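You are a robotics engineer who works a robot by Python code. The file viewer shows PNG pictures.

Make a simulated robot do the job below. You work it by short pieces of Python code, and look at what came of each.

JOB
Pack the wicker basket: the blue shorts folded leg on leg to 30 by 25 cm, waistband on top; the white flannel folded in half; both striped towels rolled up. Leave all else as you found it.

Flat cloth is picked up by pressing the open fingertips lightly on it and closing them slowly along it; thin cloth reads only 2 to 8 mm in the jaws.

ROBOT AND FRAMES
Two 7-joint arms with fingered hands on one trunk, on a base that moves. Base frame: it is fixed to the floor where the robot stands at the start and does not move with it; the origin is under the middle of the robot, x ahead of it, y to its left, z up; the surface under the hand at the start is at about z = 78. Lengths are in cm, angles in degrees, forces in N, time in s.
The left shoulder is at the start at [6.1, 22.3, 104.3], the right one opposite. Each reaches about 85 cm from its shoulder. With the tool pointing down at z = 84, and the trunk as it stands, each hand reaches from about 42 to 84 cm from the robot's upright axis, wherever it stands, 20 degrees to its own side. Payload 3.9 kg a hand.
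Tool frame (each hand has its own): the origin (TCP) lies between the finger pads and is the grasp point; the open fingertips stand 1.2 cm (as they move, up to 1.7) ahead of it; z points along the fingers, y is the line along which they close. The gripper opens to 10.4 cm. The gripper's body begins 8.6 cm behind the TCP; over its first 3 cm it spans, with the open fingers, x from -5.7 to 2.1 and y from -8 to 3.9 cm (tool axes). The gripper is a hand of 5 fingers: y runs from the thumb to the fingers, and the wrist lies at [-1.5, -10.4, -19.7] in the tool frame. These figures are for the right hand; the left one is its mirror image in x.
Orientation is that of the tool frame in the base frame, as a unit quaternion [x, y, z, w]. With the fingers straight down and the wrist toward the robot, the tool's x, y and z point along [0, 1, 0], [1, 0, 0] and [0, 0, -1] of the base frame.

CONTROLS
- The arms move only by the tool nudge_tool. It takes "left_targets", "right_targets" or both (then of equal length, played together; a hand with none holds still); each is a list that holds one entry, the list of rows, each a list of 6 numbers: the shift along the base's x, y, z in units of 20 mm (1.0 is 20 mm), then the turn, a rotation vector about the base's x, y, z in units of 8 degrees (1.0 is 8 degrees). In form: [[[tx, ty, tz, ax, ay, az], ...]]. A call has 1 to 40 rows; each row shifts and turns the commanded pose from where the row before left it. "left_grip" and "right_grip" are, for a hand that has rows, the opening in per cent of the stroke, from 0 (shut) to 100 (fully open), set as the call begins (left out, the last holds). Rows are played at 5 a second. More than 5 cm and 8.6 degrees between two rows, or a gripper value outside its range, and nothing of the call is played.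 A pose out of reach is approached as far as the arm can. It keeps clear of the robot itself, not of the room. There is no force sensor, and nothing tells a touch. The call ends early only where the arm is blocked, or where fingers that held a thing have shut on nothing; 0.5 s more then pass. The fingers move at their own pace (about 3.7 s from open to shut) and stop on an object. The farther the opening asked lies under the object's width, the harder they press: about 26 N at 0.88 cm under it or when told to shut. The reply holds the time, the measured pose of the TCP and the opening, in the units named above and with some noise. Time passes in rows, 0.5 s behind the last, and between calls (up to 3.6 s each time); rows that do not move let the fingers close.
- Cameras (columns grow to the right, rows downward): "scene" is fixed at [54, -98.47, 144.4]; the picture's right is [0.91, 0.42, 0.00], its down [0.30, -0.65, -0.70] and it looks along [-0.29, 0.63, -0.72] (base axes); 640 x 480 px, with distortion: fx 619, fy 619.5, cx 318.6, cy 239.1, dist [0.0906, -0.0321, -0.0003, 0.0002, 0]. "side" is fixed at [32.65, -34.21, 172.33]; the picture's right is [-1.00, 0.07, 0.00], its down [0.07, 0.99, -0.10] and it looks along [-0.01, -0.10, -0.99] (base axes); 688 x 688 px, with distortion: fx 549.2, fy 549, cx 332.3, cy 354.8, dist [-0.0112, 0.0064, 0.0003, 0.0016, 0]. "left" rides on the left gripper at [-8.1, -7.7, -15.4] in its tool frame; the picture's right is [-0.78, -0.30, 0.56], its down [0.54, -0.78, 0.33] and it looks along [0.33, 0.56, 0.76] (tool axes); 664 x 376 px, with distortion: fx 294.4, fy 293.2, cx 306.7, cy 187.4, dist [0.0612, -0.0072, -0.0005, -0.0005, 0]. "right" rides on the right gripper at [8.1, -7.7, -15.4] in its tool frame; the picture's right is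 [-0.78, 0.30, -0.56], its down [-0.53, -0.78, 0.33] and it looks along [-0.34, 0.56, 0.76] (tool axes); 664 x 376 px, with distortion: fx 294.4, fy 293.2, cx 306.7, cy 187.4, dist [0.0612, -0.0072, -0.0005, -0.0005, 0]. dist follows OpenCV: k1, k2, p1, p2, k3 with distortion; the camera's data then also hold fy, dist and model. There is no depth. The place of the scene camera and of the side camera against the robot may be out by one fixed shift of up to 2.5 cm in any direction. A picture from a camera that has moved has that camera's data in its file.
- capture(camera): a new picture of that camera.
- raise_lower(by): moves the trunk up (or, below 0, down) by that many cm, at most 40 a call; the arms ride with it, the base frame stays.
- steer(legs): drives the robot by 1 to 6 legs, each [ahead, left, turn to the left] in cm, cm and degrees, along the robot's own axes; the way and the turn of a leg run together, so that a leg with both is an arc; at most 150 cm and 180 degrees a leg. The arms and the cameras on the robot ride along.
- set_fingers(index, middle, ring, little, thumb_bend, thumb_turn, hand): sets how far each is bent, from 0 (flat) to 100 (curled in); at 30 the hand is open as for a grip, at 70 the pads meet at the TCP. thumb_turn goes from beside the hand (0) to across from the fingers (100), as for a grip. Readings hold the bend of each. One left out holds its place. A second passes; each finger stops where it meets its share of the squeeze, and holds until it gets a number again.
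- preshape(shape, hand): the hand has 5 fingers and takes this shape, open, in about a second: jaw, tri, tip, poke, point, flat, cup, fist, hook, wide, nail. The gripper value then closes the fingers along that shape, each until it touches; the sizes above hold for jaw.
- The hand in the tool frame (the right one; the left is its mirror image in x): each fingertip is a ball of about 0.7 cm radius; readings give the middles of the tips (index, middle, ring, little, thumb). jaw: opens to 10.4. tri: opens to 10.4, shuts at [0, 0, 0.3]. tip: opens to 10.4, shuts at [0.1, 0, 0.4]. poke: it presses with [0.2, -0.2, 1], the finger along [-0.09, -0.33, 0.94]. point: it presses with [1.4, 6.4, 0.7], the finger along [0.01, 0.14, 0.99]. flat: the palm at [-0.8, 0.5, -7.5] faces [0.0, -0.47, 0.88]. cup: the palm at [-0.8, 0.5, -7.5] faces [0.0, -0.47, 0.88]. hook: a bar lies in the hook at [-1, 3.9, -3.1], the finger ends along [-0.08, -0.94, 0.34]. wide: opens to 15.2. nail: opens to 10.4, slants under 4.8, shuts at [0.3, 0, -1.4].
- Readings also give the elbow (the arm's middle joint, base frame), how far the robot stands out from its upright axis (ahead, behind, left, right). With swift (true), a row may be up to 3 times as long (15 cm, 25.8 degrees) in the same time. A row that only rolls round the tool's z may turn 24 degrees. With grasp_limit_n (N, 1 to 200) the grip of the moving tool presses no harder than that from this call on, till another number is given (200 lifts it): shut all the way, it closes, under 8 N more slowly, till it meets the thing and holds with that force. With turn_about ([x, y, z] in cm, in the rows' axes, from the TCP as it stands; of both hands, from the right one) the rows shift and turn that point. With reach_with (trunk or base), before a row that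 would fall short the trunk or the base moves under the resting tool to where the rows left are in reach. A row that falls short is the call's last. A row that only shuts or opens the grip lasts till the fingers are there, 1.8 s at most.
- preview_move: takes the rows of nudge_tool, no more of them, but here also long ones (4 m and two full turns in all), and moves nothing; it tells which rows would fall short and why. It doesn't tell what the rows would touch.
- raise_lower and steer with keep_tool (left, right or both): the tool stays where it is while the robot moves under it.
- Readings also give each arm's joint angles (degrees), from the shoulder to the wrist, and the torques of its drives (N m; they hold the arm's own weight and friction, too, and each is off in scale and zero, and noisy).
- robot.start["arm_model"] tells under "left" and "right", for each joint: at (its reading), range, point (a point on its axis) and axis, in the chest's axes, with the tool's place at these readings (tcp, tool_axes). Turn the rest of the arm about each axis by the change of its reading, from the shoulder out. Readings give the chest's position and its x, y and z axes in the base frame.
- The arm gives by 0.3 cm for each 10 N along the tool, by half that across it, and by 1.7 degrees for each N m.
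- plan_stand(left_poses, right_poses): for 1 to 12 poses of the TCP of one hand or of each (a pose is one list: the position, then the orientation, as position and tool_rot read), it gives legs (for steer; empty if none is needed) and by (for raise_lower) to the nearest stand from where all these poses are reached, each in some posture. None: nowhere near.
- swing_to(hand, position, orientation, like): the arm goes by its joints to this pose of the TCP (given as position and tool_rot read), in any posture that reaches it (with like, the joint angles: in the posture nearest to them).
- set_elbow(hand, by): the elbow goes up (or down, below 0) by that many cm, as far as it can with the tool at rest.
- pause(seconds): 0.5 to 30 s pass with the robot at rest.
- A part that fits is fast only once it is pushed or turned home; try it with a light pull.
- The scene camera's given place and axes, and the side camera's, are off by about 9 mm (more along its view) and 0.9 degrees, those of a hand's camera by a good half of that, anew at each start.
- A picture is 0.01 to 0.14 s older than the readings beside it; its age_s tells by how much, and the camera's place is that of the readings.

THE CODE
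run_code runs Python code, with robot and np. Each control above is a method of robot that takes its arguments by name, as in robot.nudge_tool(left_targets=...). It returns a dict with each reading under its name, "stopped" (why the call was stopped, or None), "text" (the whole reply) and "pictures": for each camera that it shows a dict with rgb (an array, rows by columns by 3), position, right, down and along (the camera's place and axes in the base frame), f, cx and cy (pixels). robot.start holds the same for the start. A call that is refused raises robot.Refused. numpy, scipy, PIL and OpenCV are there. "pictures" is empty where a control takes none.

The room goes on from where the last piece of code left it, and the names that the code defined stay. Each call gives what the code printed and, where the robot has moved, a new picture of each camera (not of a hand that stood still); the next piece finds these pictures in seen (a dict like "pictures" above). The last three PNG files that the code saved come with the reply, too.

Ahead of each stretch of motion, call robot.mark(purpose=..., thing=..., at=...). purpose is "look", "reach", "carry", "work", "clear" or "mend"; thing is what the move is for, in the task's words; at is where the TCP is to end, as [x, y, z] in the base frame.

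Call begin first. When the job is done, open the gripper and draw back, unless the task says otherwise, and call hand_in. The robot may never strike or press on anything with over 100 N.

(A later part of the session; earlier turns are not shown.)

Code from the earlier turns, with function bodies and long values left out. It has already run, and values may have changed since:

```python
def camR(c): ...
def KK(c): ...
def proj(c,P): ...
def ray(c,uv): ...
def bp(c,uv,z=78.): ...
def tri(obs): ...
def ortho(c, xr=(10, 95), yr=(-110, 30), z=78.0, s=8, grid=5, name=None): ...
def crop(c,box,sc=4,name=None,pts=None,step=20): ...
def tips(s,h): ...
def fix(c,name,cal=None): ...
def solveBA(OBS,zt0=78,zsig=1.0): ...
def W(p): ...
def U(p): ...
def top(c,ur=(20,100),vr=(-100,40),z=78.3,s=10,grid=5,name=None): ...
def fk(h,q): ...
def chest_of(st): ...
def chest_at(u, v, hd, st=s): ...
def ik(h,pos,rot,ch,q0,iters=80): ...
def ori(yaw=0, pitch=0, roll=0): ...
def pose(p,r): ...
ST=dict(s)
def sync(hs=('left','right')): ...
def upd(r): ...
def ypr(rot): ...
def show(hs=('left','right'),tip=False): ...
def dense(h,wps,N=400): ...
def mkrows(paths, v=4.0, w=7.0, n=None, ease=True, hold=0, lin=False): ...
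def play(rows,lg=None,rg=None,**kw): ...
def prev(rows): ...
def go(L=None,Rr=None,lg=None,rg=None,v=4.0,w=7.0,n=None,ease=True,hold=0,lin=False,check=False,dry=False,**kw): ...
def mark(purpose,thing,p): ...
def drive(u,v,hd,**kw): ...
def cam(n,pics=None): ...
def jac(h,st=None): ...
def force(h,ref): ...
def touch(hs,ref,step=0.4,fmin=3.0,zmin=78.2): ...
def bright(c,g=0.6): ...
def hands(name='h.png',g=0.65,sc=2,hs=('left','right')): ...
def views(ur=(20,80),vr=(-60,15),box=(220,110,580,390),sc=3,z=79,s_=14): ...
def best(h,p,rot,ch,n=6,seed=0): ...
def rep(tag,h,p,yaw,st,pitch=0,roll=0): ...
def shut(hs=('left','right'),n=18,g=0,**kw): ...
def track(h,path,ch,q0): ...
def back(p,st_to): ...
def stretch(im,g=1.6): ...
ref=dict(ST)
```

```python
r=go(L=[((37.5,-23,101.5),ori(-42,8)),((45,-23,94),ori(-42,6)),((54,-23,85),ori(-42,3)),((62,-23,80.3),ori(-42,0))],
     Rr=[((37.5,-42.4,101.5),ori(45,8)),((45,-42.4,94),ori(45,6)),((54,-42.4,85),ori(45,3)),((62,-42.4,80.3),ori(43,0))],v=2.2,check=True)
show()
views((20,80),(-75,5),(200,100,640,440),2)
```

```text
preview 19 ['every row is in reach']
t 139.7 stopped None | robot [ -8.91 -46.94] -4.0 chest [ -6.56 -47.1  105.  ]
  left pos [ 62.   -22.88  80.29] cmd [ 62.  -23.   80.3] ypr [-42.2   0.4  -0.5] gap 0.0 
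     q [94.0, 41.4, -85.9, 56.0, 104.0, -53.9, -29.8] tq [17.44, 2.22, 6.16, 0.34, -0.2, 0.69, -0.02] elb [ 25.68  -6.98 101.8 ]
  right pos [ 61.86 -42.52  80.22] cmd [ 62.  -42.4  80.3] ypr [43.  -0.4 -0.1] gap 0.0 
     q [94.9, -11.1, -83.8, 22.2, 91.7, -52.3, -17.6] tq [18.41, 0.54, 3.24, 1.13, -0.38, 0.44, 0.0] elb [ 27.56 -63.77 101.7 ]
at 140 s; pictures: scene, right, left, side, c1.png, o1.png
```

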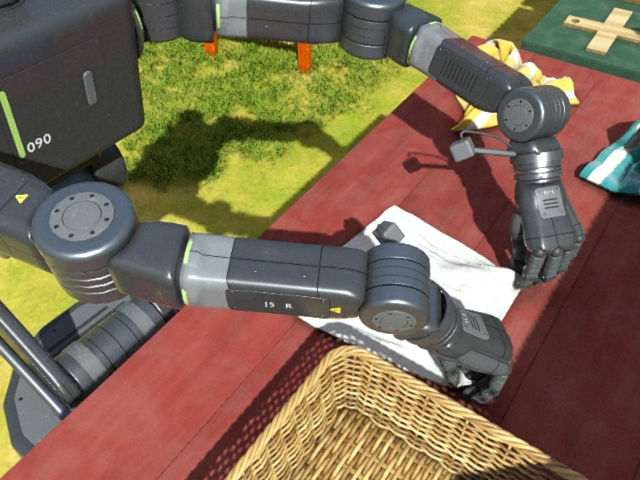

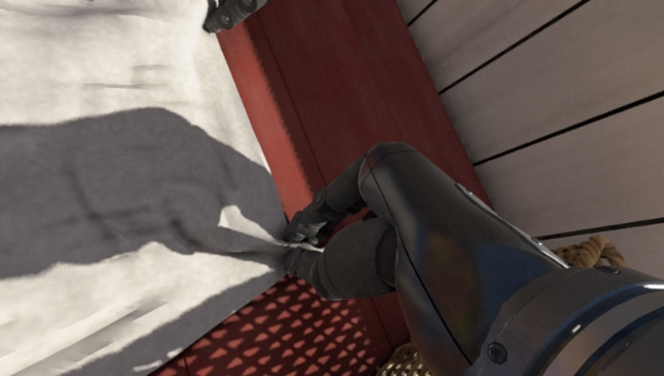

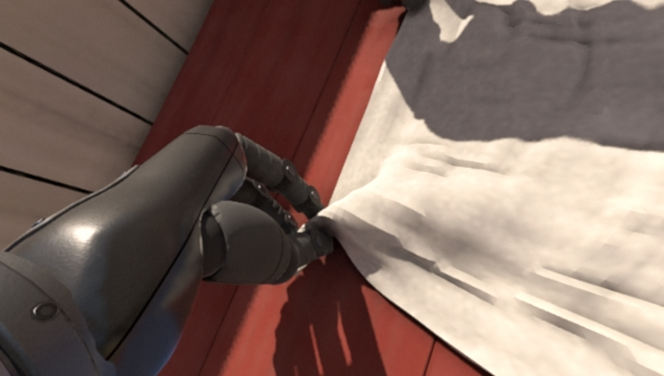

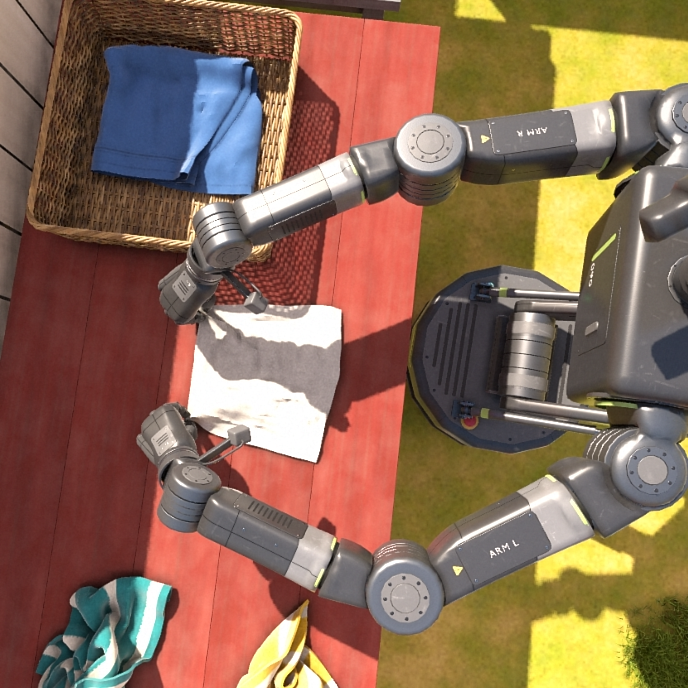

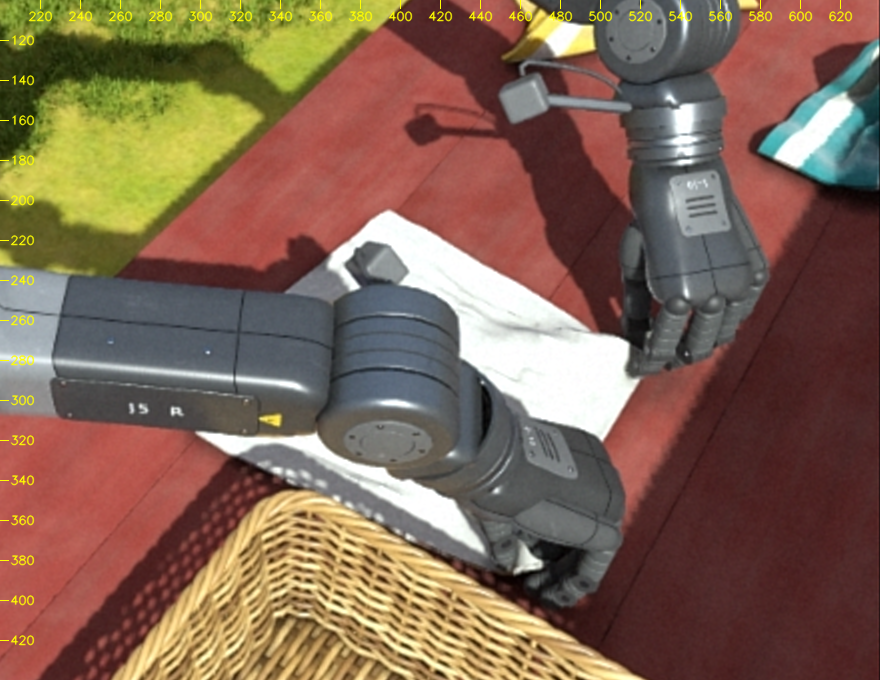

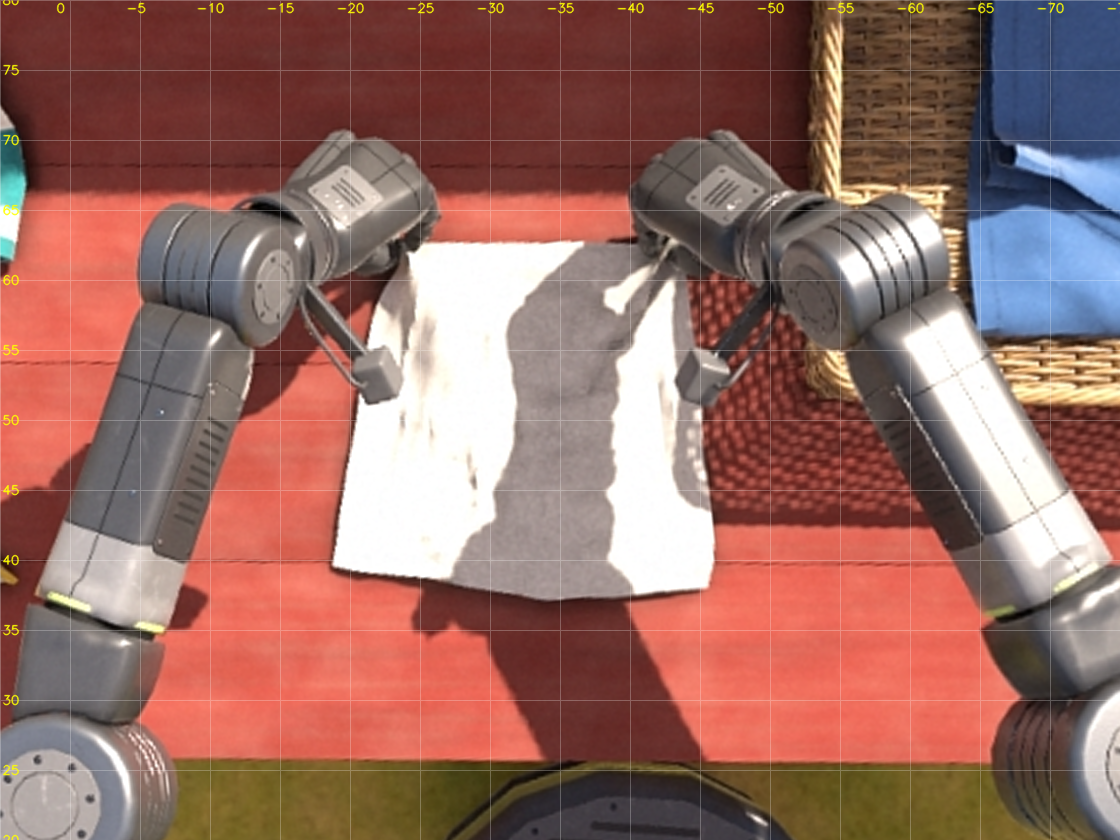

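```python
mark('reach','white flannel',(58,-32.6,79.3))
r=go(L=[(62,-23,80.6)],Rr=[(62,-42.4,80.6)],lg=62,rg=62,n=5,ease=False)
r=go(L=[((62,-22.5,85),None),((60,-24,87),ori(-62)),((58.3,-31,85),ori(-85))],
     Rr=[((60.5,-42.4,85),None),((48,-40,87),ori(65)),((41.5,-34,85),ori(84))],v=3,check=True)
show()
views((20,80),(-75,5),(200,100,640,440),2);hands(g=1)
```

```text
preview 11 ['every row is in reach']
t 146.2 stopped None | robot [ -8.91 -46.94] -4.0 chest [ -6.6  -47.15 105.07]
  left pos [ 58.31 -30.94  85.07] cmd [ 58.3 -31.   85. ] ypr [-84.8   0.3   0.1] gap 6.45 
     q [96.4, 28.8, -77.8, 42.7, 114.7, -80.3, -69.3] tq [19.05, 0.83, 5.56, 1.45, 0.69, 0.29, 0.04] elb [ 29.08 -13.37 103.  ]
  right pos [ 41.34 -34.16  84.98] cmd [ 41.5 -34.   85. ] ypr [84.   0.1  0.1] gap 6.39 
     q [96.5, 3.3, -84.0, 75.4, 96.3, -59.1, -18.9] tq [15.79, -0.93, 8.12, 1.12, 0.2, 0.48, 0.03] elb [ 28.06 -72.02 102.6 ]
at 146 s; pictures: scene, right, left, side, c1.png, o1.png, h.png
```

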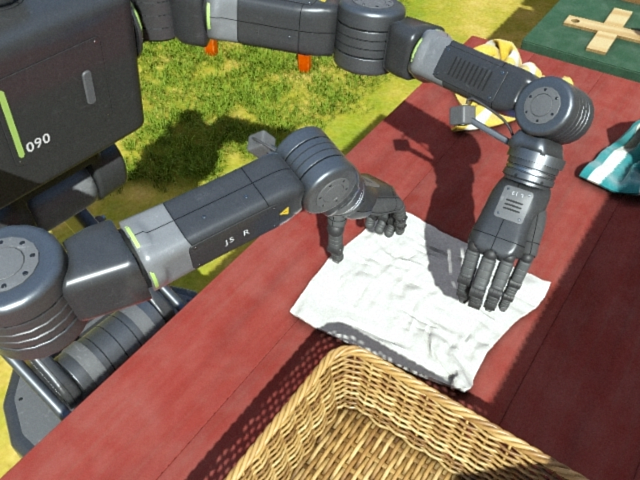

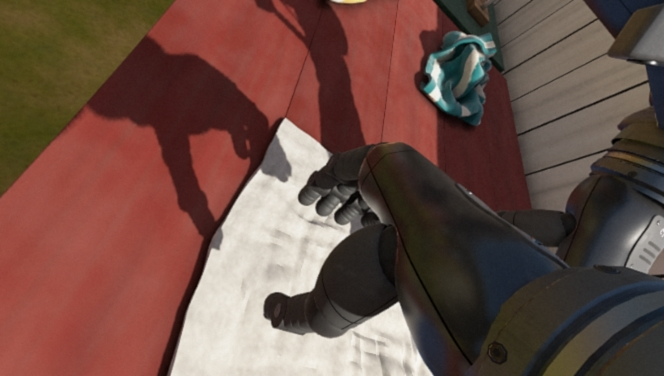

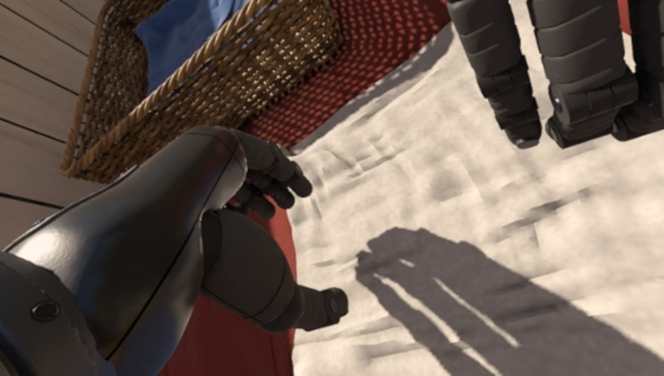

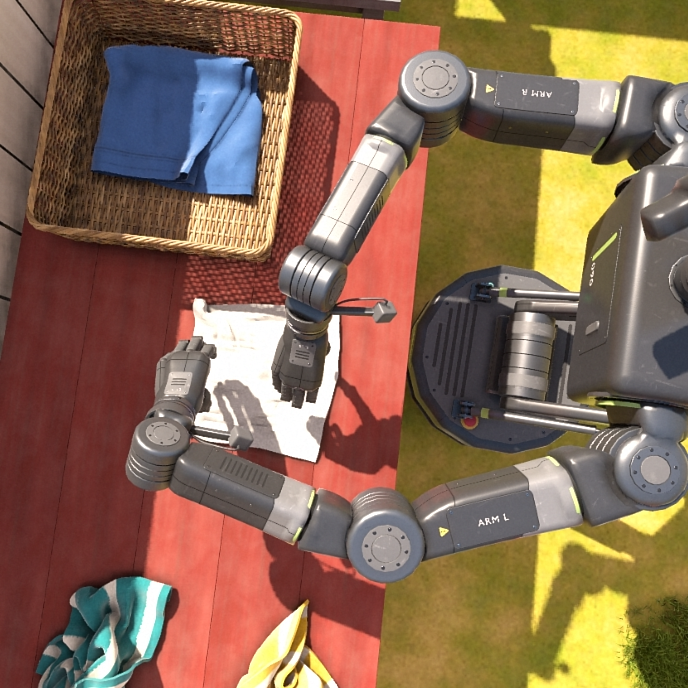

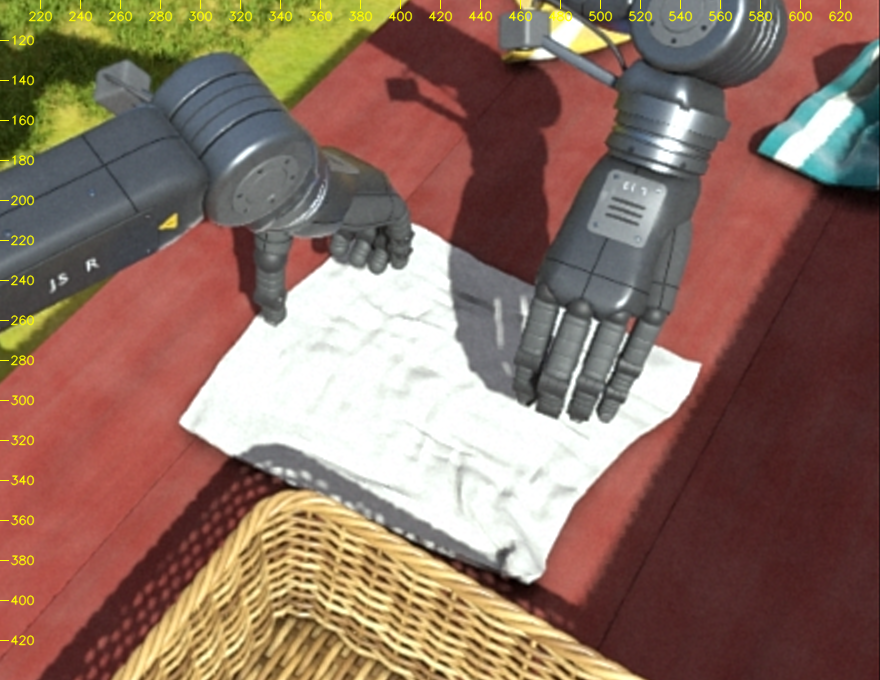

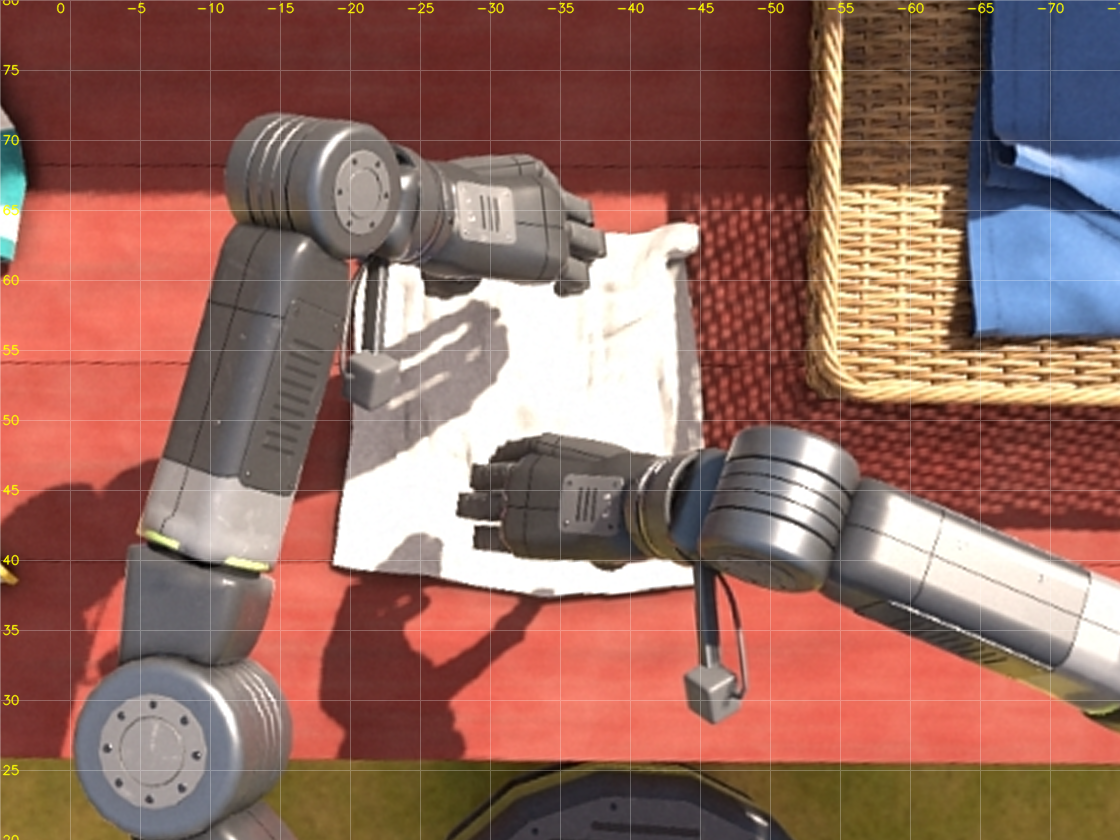

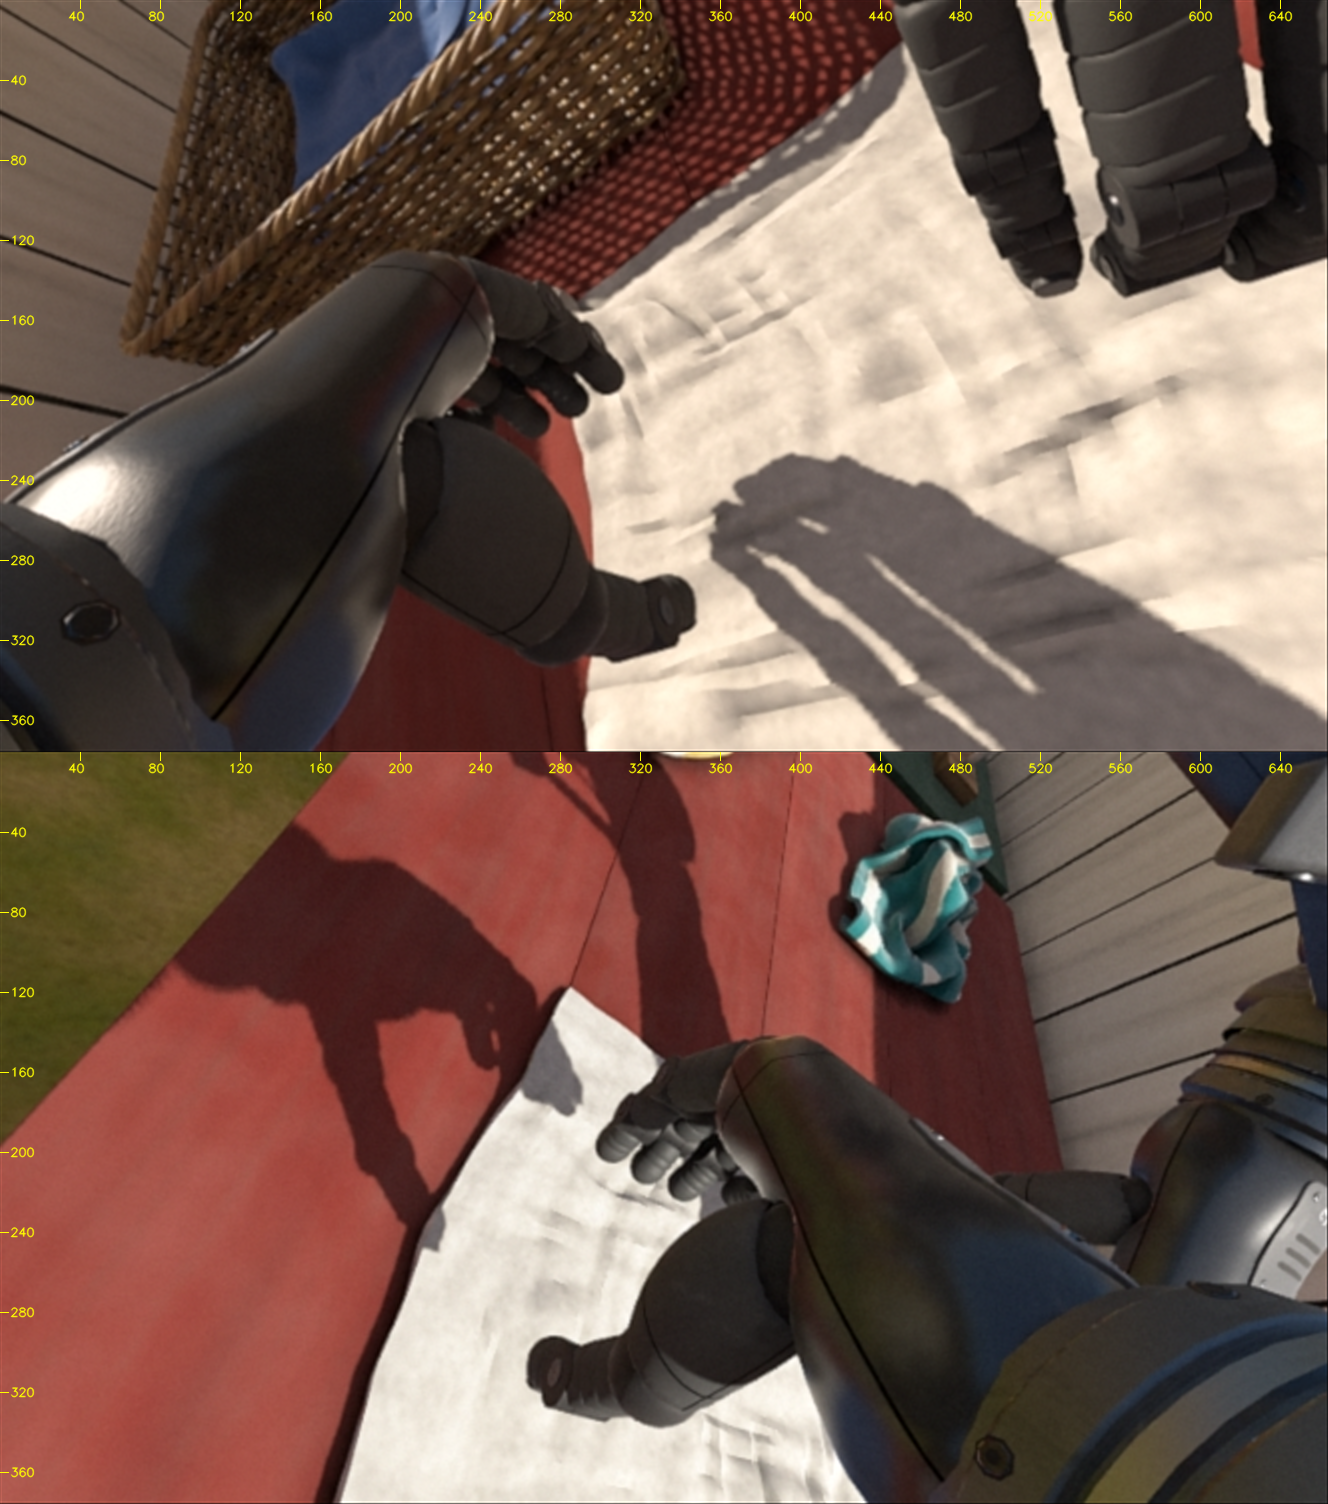

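```python
c1=cam('scene');print(U(bp(c1,[(550,283),(468,391),(290,312)],78.3)))
r=go(L=[((59.2,-32.7,82),ori(-88)),((59.2,-32.7,80),None)],Rr=[((41.3,-32.3,82),ori(88)),((41.3,-32.3,80),None)],lg=52,rg=52,v=2,check=True)
ref=dict(ST)
r=go(L=[(59.2,-32.7,79.1)],Rr=[(41.3,-32.3,79.1)],n=2);print([force(h,ref) for h in('left','right')])
touch([h for h in('left','right') if force(h,ref)<3],ref,step=0.2,fmin=3)
shut(n=11);show(tip=True);print([force(h,ref) for h in('left','right')])
mark('carry','white flannel',(80,-83,84))
r=go(L=[(59.2,-32.7,81),(59.2,-32.7,86)],Rr=[(41.3,-32.3,81),(41.3,-32.3,86)],v=1.5)
show(tip=True);views((20,80),(-75,5),(200,100,640,440),2)
```

```text
[[ 65.71 -20.44  78.3 ]
 [ 63.57 -43.    78.3 ]
 [ 38.41 -45.71  78.3 ]]
preview 4 ['every row is in reach']
[5.891217122125301, 5.455407463802267]
t 152.8 stopped None | robot [ -8.91 -46.94] -4.0 chest [ -6.86 -47.21 105.16]
  left pos [ 59.23 -32.81  79.72] cmd [ 59.2 -32.7  79.1] ypr [-87.9   0.3   0.3] gap 0.0 
     q [92.1, 20.7, -76.6, 29.7, 113.6, -80.2, -79.4] tq [14.49, 1.71, 1.98, 0.65, -0.57, 0.32, -0.1] elb [ 30.2  -17.74 100.7 ]
     tips [[-0.57, 0.41, 0.58], [1.03, 0.48, 0.48], [2.75, -0.13, -0.02], [4.24, 0.23, -1.22], [-0.01, -1.26, 0.27]] bend [68.0, 70.0, 72.0, 72.0, 67.0, 100.0] 
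     tipsW [[58.7, -33.2, 79.1], [60.3, -33.3, 79.2], [62.0, -32.6, 79.8], [63.5, -32.9, 81.0], [59.2, -31.6, 79.4]]
  right pos [ 41.1  -32.33  79.66] cmd [ 41.3 -32.3  79.1] ypr [88.   0.3  0.2] gap 0.0 
     q [91.0, -0.6, -86.1, 69.3, 96.3, -56.4, -27.3] tq [11.74, -0.76, 3.4, 1.03, -0.37, -0.47, -0.07] elb [ 27.84 -69.72  99.5 ]
     tips [[0.36, 0.64, 0.45], [-1.39, 0.44, 0.54], [-2.78, 0.03, -0.06], [-4.29, 0.16, -1.18], [-0.25, -1.09, 0.3]] bend [69.0, 70.0, 72.0, 72.0, 68.0, 100.0] 
     tipsW [[40.8, -31.7, 79.2], [42.5, -31.9, 79.1], [43.9, -32.4, 79.7], [45.4, -32.3, 80.8], [41.3, -33.4, 79.4]]
[8.148562786596521, 10.05809784742284]
t 154.5 stopped None | robot [ -8.91 -46.94] -4.0 chest [ -6.58 -47.16 105.06]
  left pos [ 59.24 -32.61  86.07] cmd [ 59.2 -32.7  86. ] ypr [-87.9   0.2   0. ] gap 0.0 
     q [98.6, 22.5, -79.0, 32.9, 116.2, -83.9, -74.5] tq [19.97, -0.08, 4.74, 1.14, 0.67, 0.18, 0.02] elb [ 30.23 -16.82 104.  ]
     tips [[-0.57, 0.41, 0.58], [1.03, 0.48, 0.48], [2.7, 0.02, 0.04], [4.24, 0.23, -1.22], [-0.01, -1.26, 0.27]] bend [68.0, 70.0, 72.0, 72.0, 67.0, 100.0] 
     tipsW [[58.7, -33.0, 85.5], [60.3, -33.1, 85.6], [61.9, -32.5, 86.0], [63.5, -32.7, 87.3], [59.2, -31.4, 85.8]]
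  right pos [ 41.06 -32.51  86.01] cmd [ 41.3 -32.3  86. ] ypr [88.  -0.   0.2] gap 0.0 
     q [97.5, -0.2, -83.1, 71.0, 99.6, -61.3, -24.2] tq [15.84, -0.36, 7.84, 1.32, 0.28, 0.48, 0.05] elb [ 28.19 -69.96 103.2 ]
     tips [[0.36, 0.64, 0.45], [-1.39, 0.44, 0.54], [-2.78, 0.03, -0.06], [-4.29, 0.16, -1.18], [-0.25, -1.09, 0.3]] bend [69.0, 70.0, 72.0, 72.0, 68.0, 100.0] 
     tipsW [[40.7, -31.9, 85.6], [42.5, -32.1, 85.5], [43.8, -32.6, 86.1], [45.4, -32.5, 87.2], [41.3, -33.6, 85.7]]
at 155 s; pictures: scene, right, left, side, c1.png, o1.png
```

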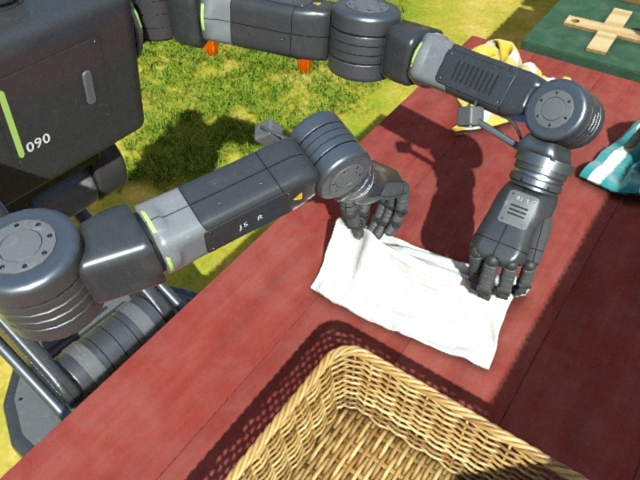

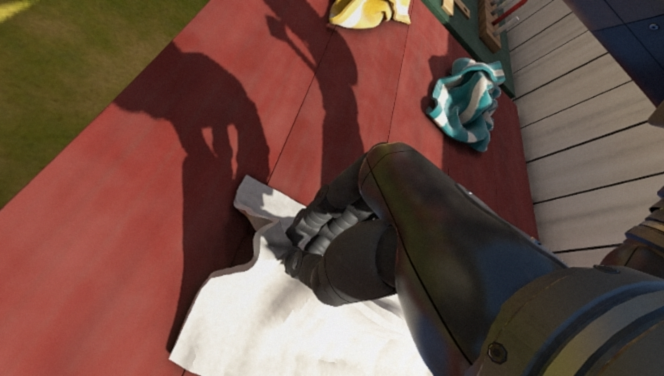

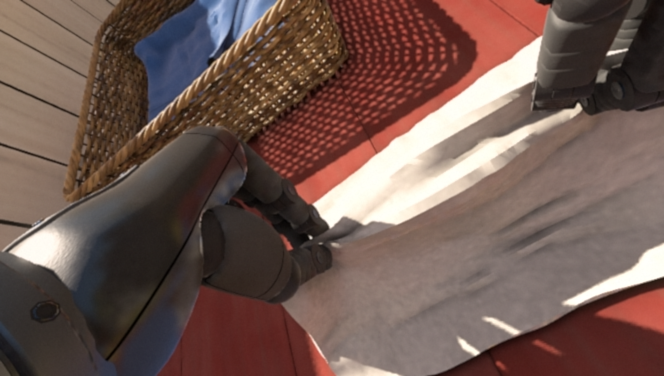

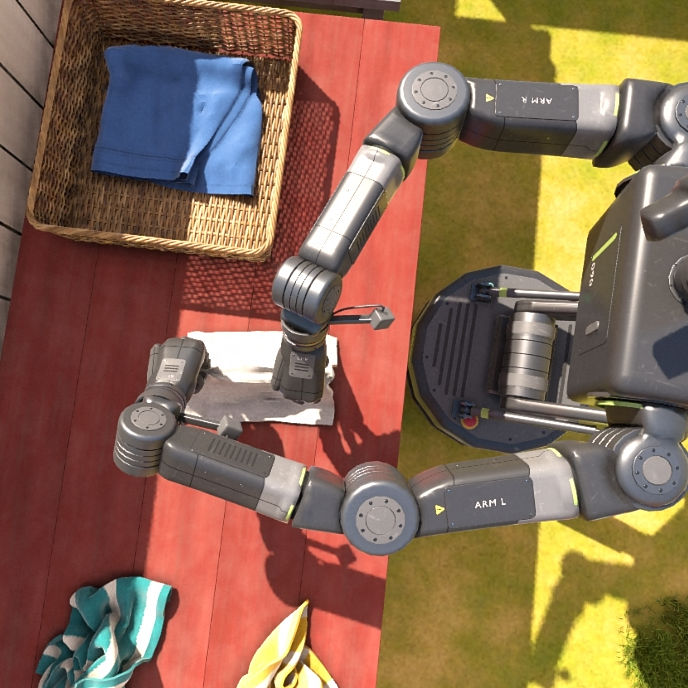

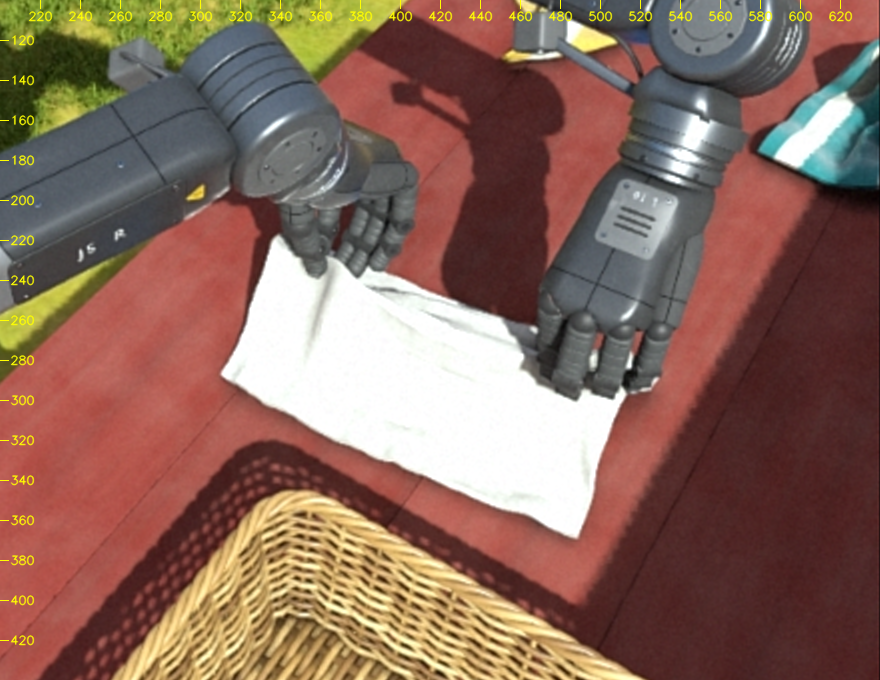

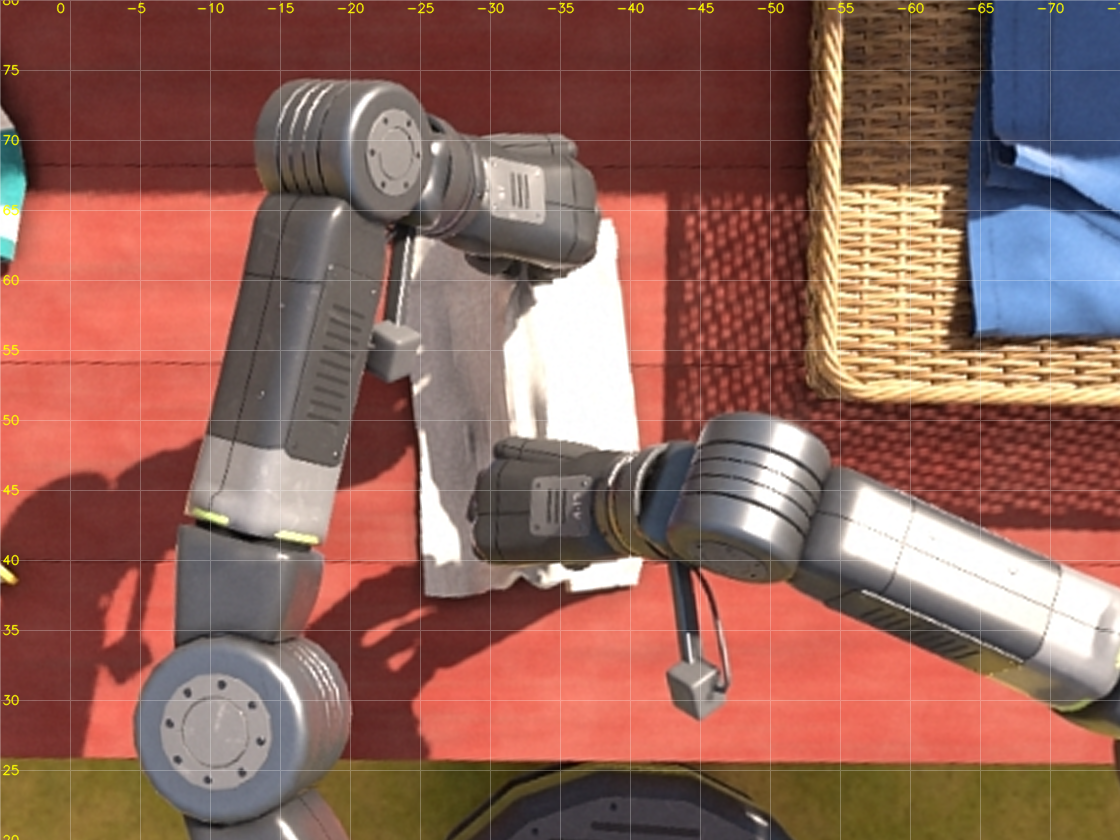

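```python
STB=(10.5,-67.5,-16.5)
pl,pr=back((79.3,-63,102.5),STB),back((61.4,-63,102.5),STB);print(pl,pr)
r=go(L=[((60,-31,95),ori(-83,0,5)),(pl,ori(-87+12.5,0,11))],Rr=[((42.2,-32.5,95),ori(90,0,-5)),(pr,ori(82+12.5,0,-11))],v=3,dry=True)
for st in[STB]:
    print(track('right',[((61.4,-63,102.5),ori(82,0,-11))],chest_at(*st),ST['right_joint angles']))
```

```text
[ 57.28 -27.66 102.5 ] [ 39.81 -31.53 102.5 ]
preview 7 ['every row is in reach']
[(np.float64(0.0), 21, 2, 112)]
at 155 s; pictures: scene, side
```

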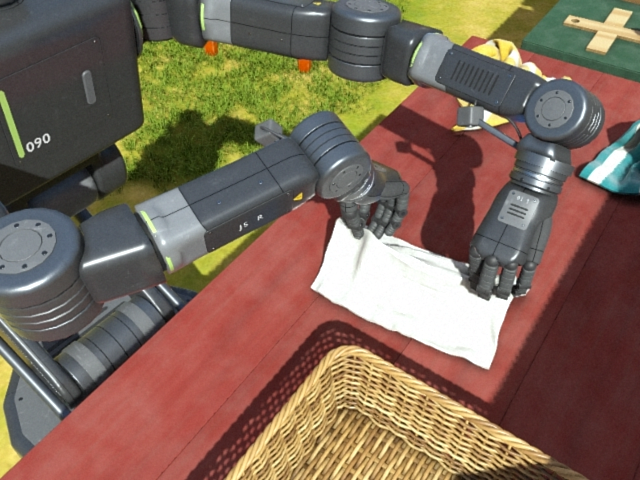

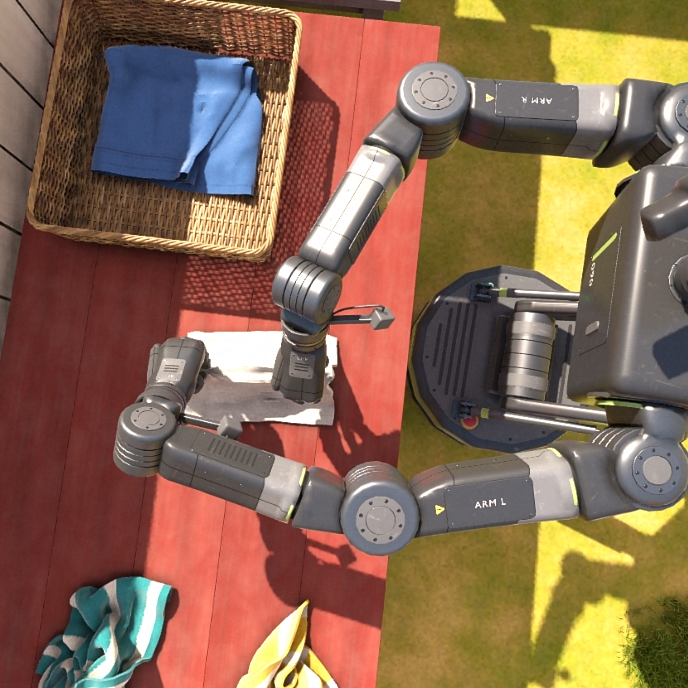

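```python
r=go(L=[((58.7,-31,95),ori(-83,0,5)),(pl,ori(-87+12.5,0,11))],Rr=[((40.9,-32.3,95),ori(90,0,-5)),(pr,ori(82+12.5,0,-11))],v=3)
r=drive(*STB);show()
views((40,100),(-100,-30),(200,150,640,480),2);hands(g=1)
```

```text
t 159.4 stopped None | robot [ 10.64 -67.7 ] -16.6 chest [ 12.69 -68.43 105.04]
  left pos [ 79.29 -63.04 102.61] cmd [ 79.29 -63.04 102.61] ypr [-87.1   0.3  10.8] gap 0.0 
     q [113.7, 38.8, -79.0, 58.8, 110.9, -80.0, -51.1] tq [16.91, -1.54, 6.55, 0.15, 0.34, 0.76, -0.03] elb [ 52.72 -37.39 111.1 ]
  right pos [ 61.13 -63.3  102.49] cmd [ 61.13 -63.3  102.49] ypr [ 82.   -0.1 -10.7] gap 0.0 
     q [114.9, -1.5, -76.3, 71.1, 105.8, -69.1, -26.3] tq [15.25, 0.72, 7.52, -0.03, 0.13, 0.51, 0.03] elb [ 40.82 -97.23 113.2 ]
at 161 s; pictures: scene, right, left, side, c1.png, o1.png, h.png
```

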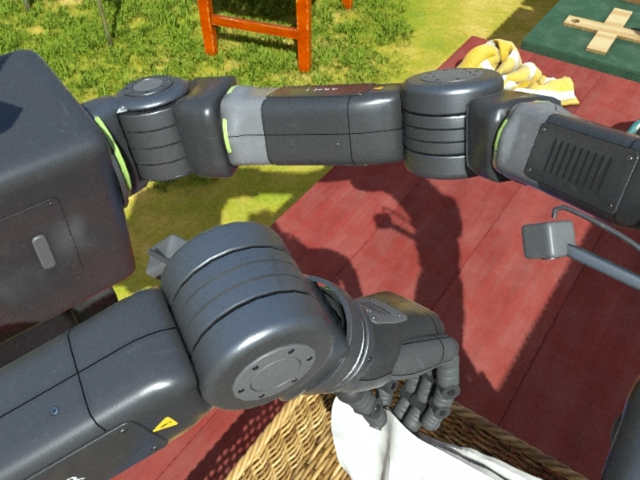

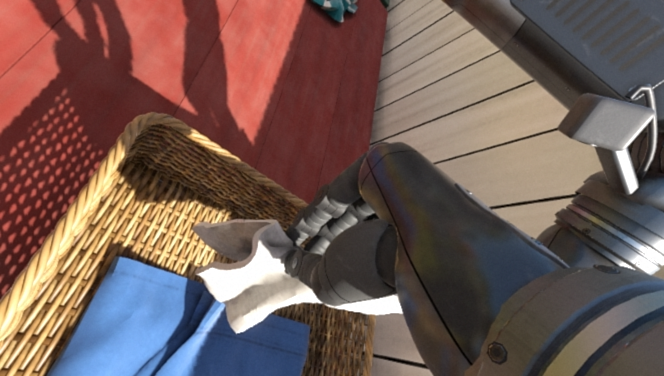

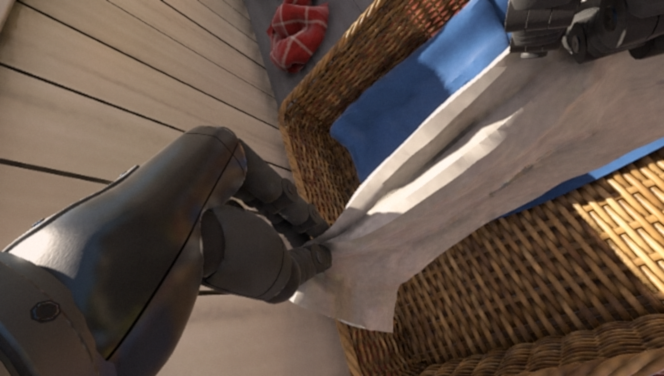

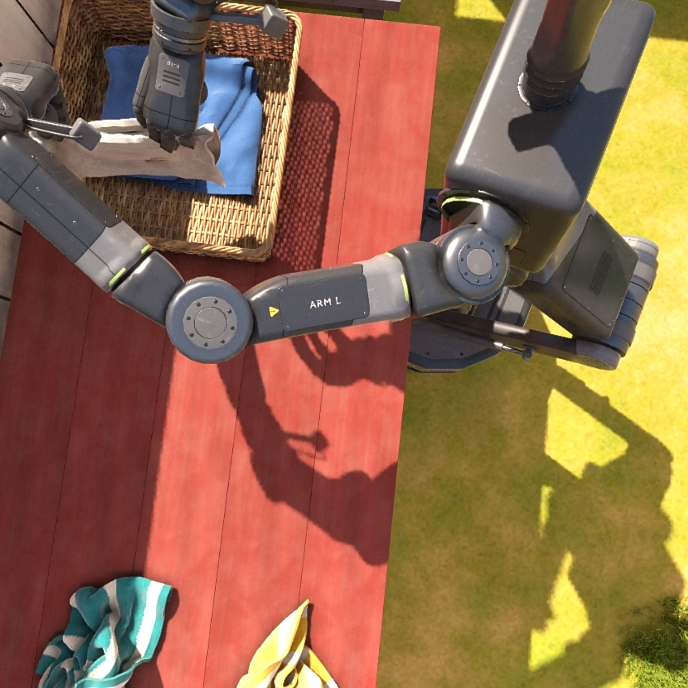

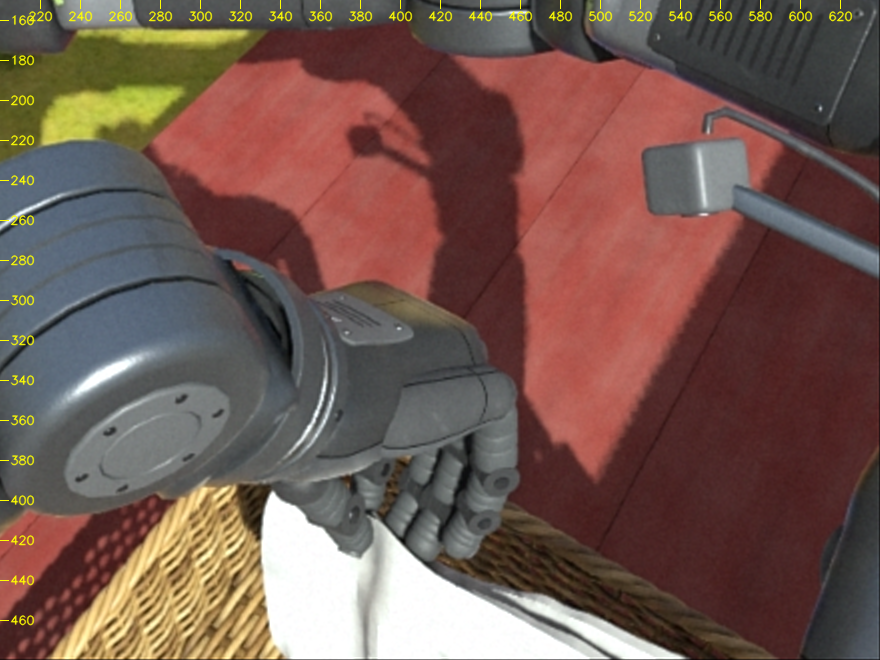

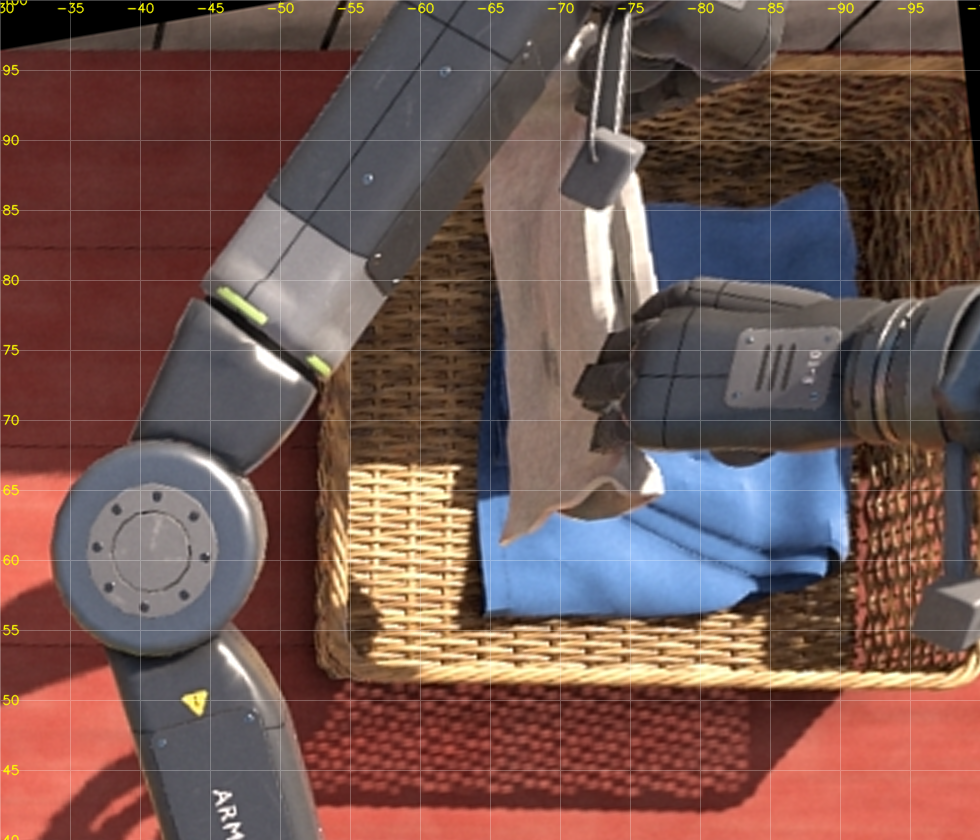

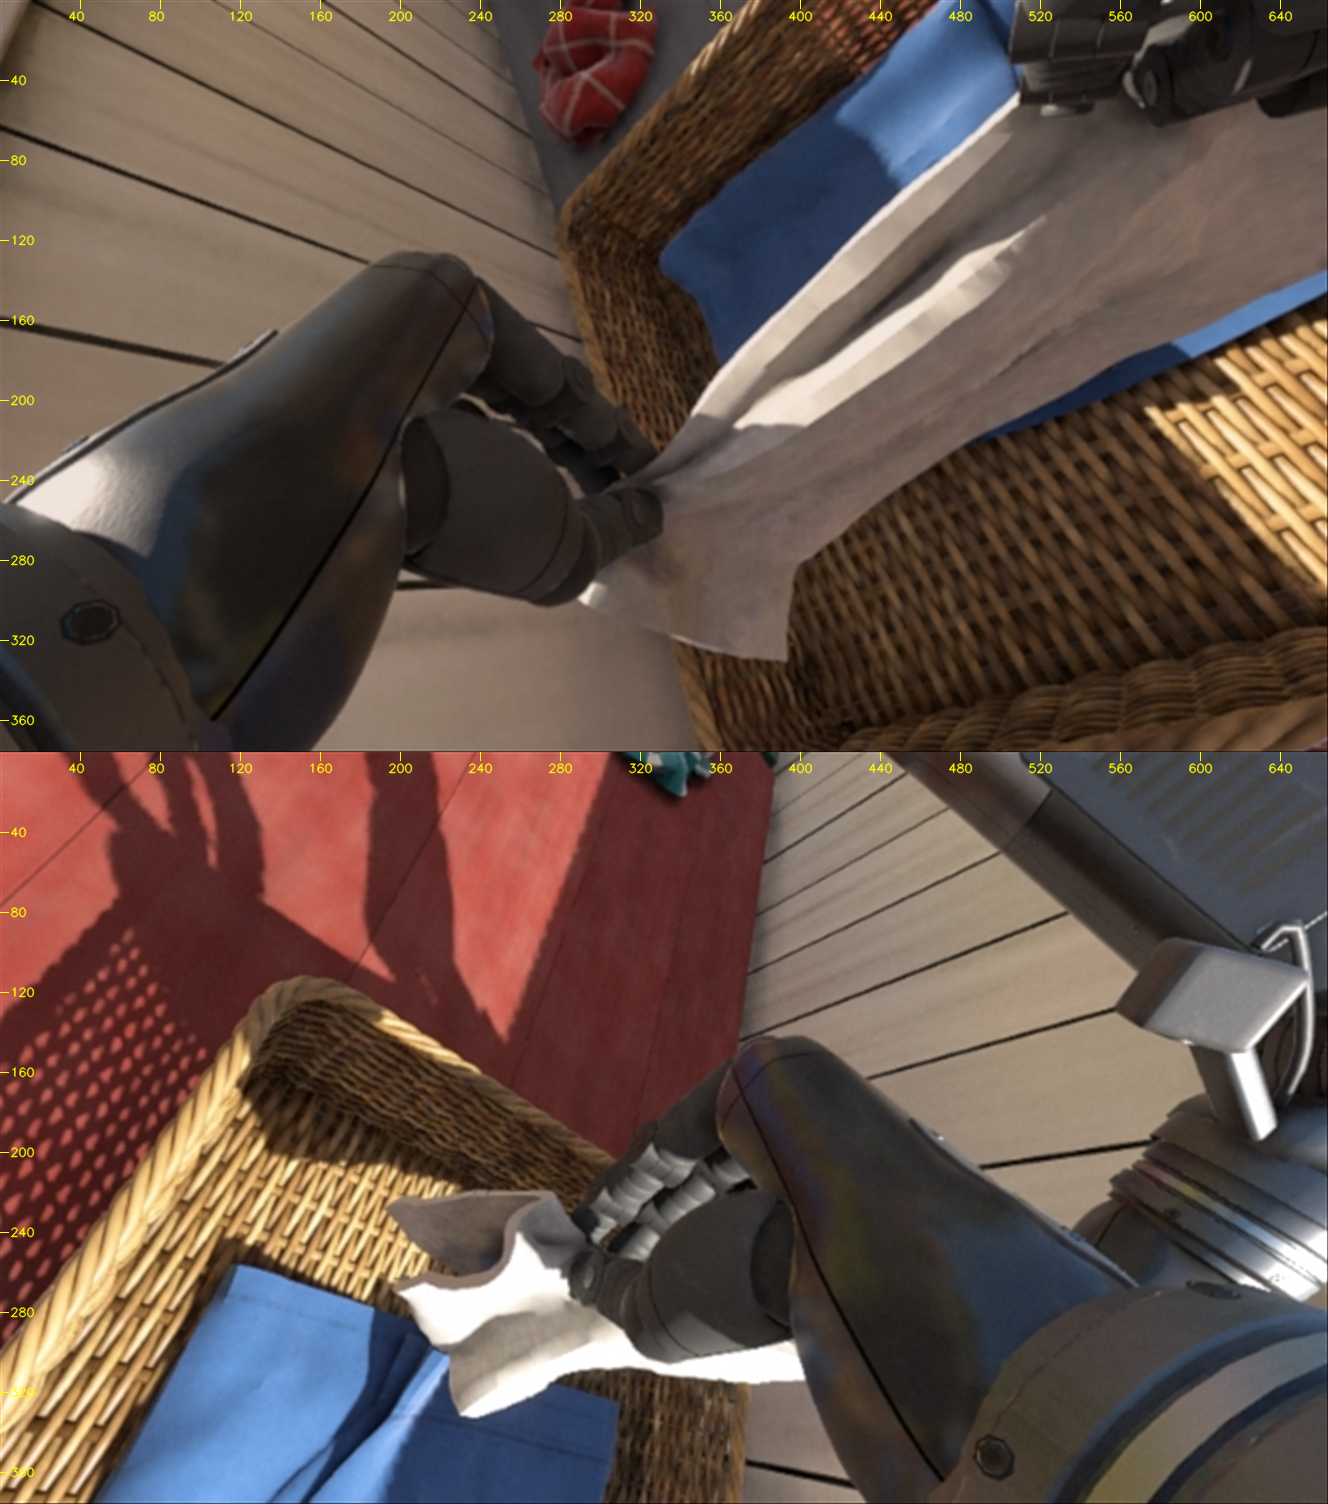

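```python
r=go(L=[((79.3,-65.5,96),ori(-87,0,10)),((79.3,-72,91.5),ori(-87,0,9)),((79.3,-79,87),ori(-87,-3,8)),((79.3,-84.3,84),ori(-86,-6,7))],
     Rr=[((61.3,-65.8,96),ori(83,0,-9)),((61.3,-72.3,91.5),ori(84,0,-7)),((61.3,-79.3,87),ori(85,0,-5)),((61.3,-84.6,84),ori(86,-3,-3))],v=1.6,check=True)
show();views((40,100),(-100,-30),(200,150,640,480),2);hands(g=0.8)
```

```text
preview 22 ['every row is in reach']
t 167.2 stopped None | robot [ 10.62 -67.69] -16.6 chest [ 12.68 -68.66 105.1 ]
  left pos [ 79.35 -84.3   83.95] cmd [ 79.3 -84.3  84. ] ypr [-86.2  -5.9   7.1] gap 0.0 
     q [99.5, 5.7, -86.4, 33.3, 103.8, -64.2, -47.8] tq [19.58, 0.21, 4.7, 1.01, 0.26, 0.61, 0.04] elb [ 54.26 -56.33 104.3 ]
  right pos [ 61.33 -84.59  83.92] cmd [ 61.3 -84.6  84. ] ypr [86.1 -2.7 -3.1] gap 0.0 
     q [94.2, 24.3, -80.8, 79.5, 107.7, -70.9, -52.1] tq [16.12, -0.44, 7.76, 1.08, 0.43, 0.32, 0.11] elb [  35.8  -110.86  101.7 ]
at 167 s; pictures: scene, right, left, side, c1.png, o1.png, h.png
```

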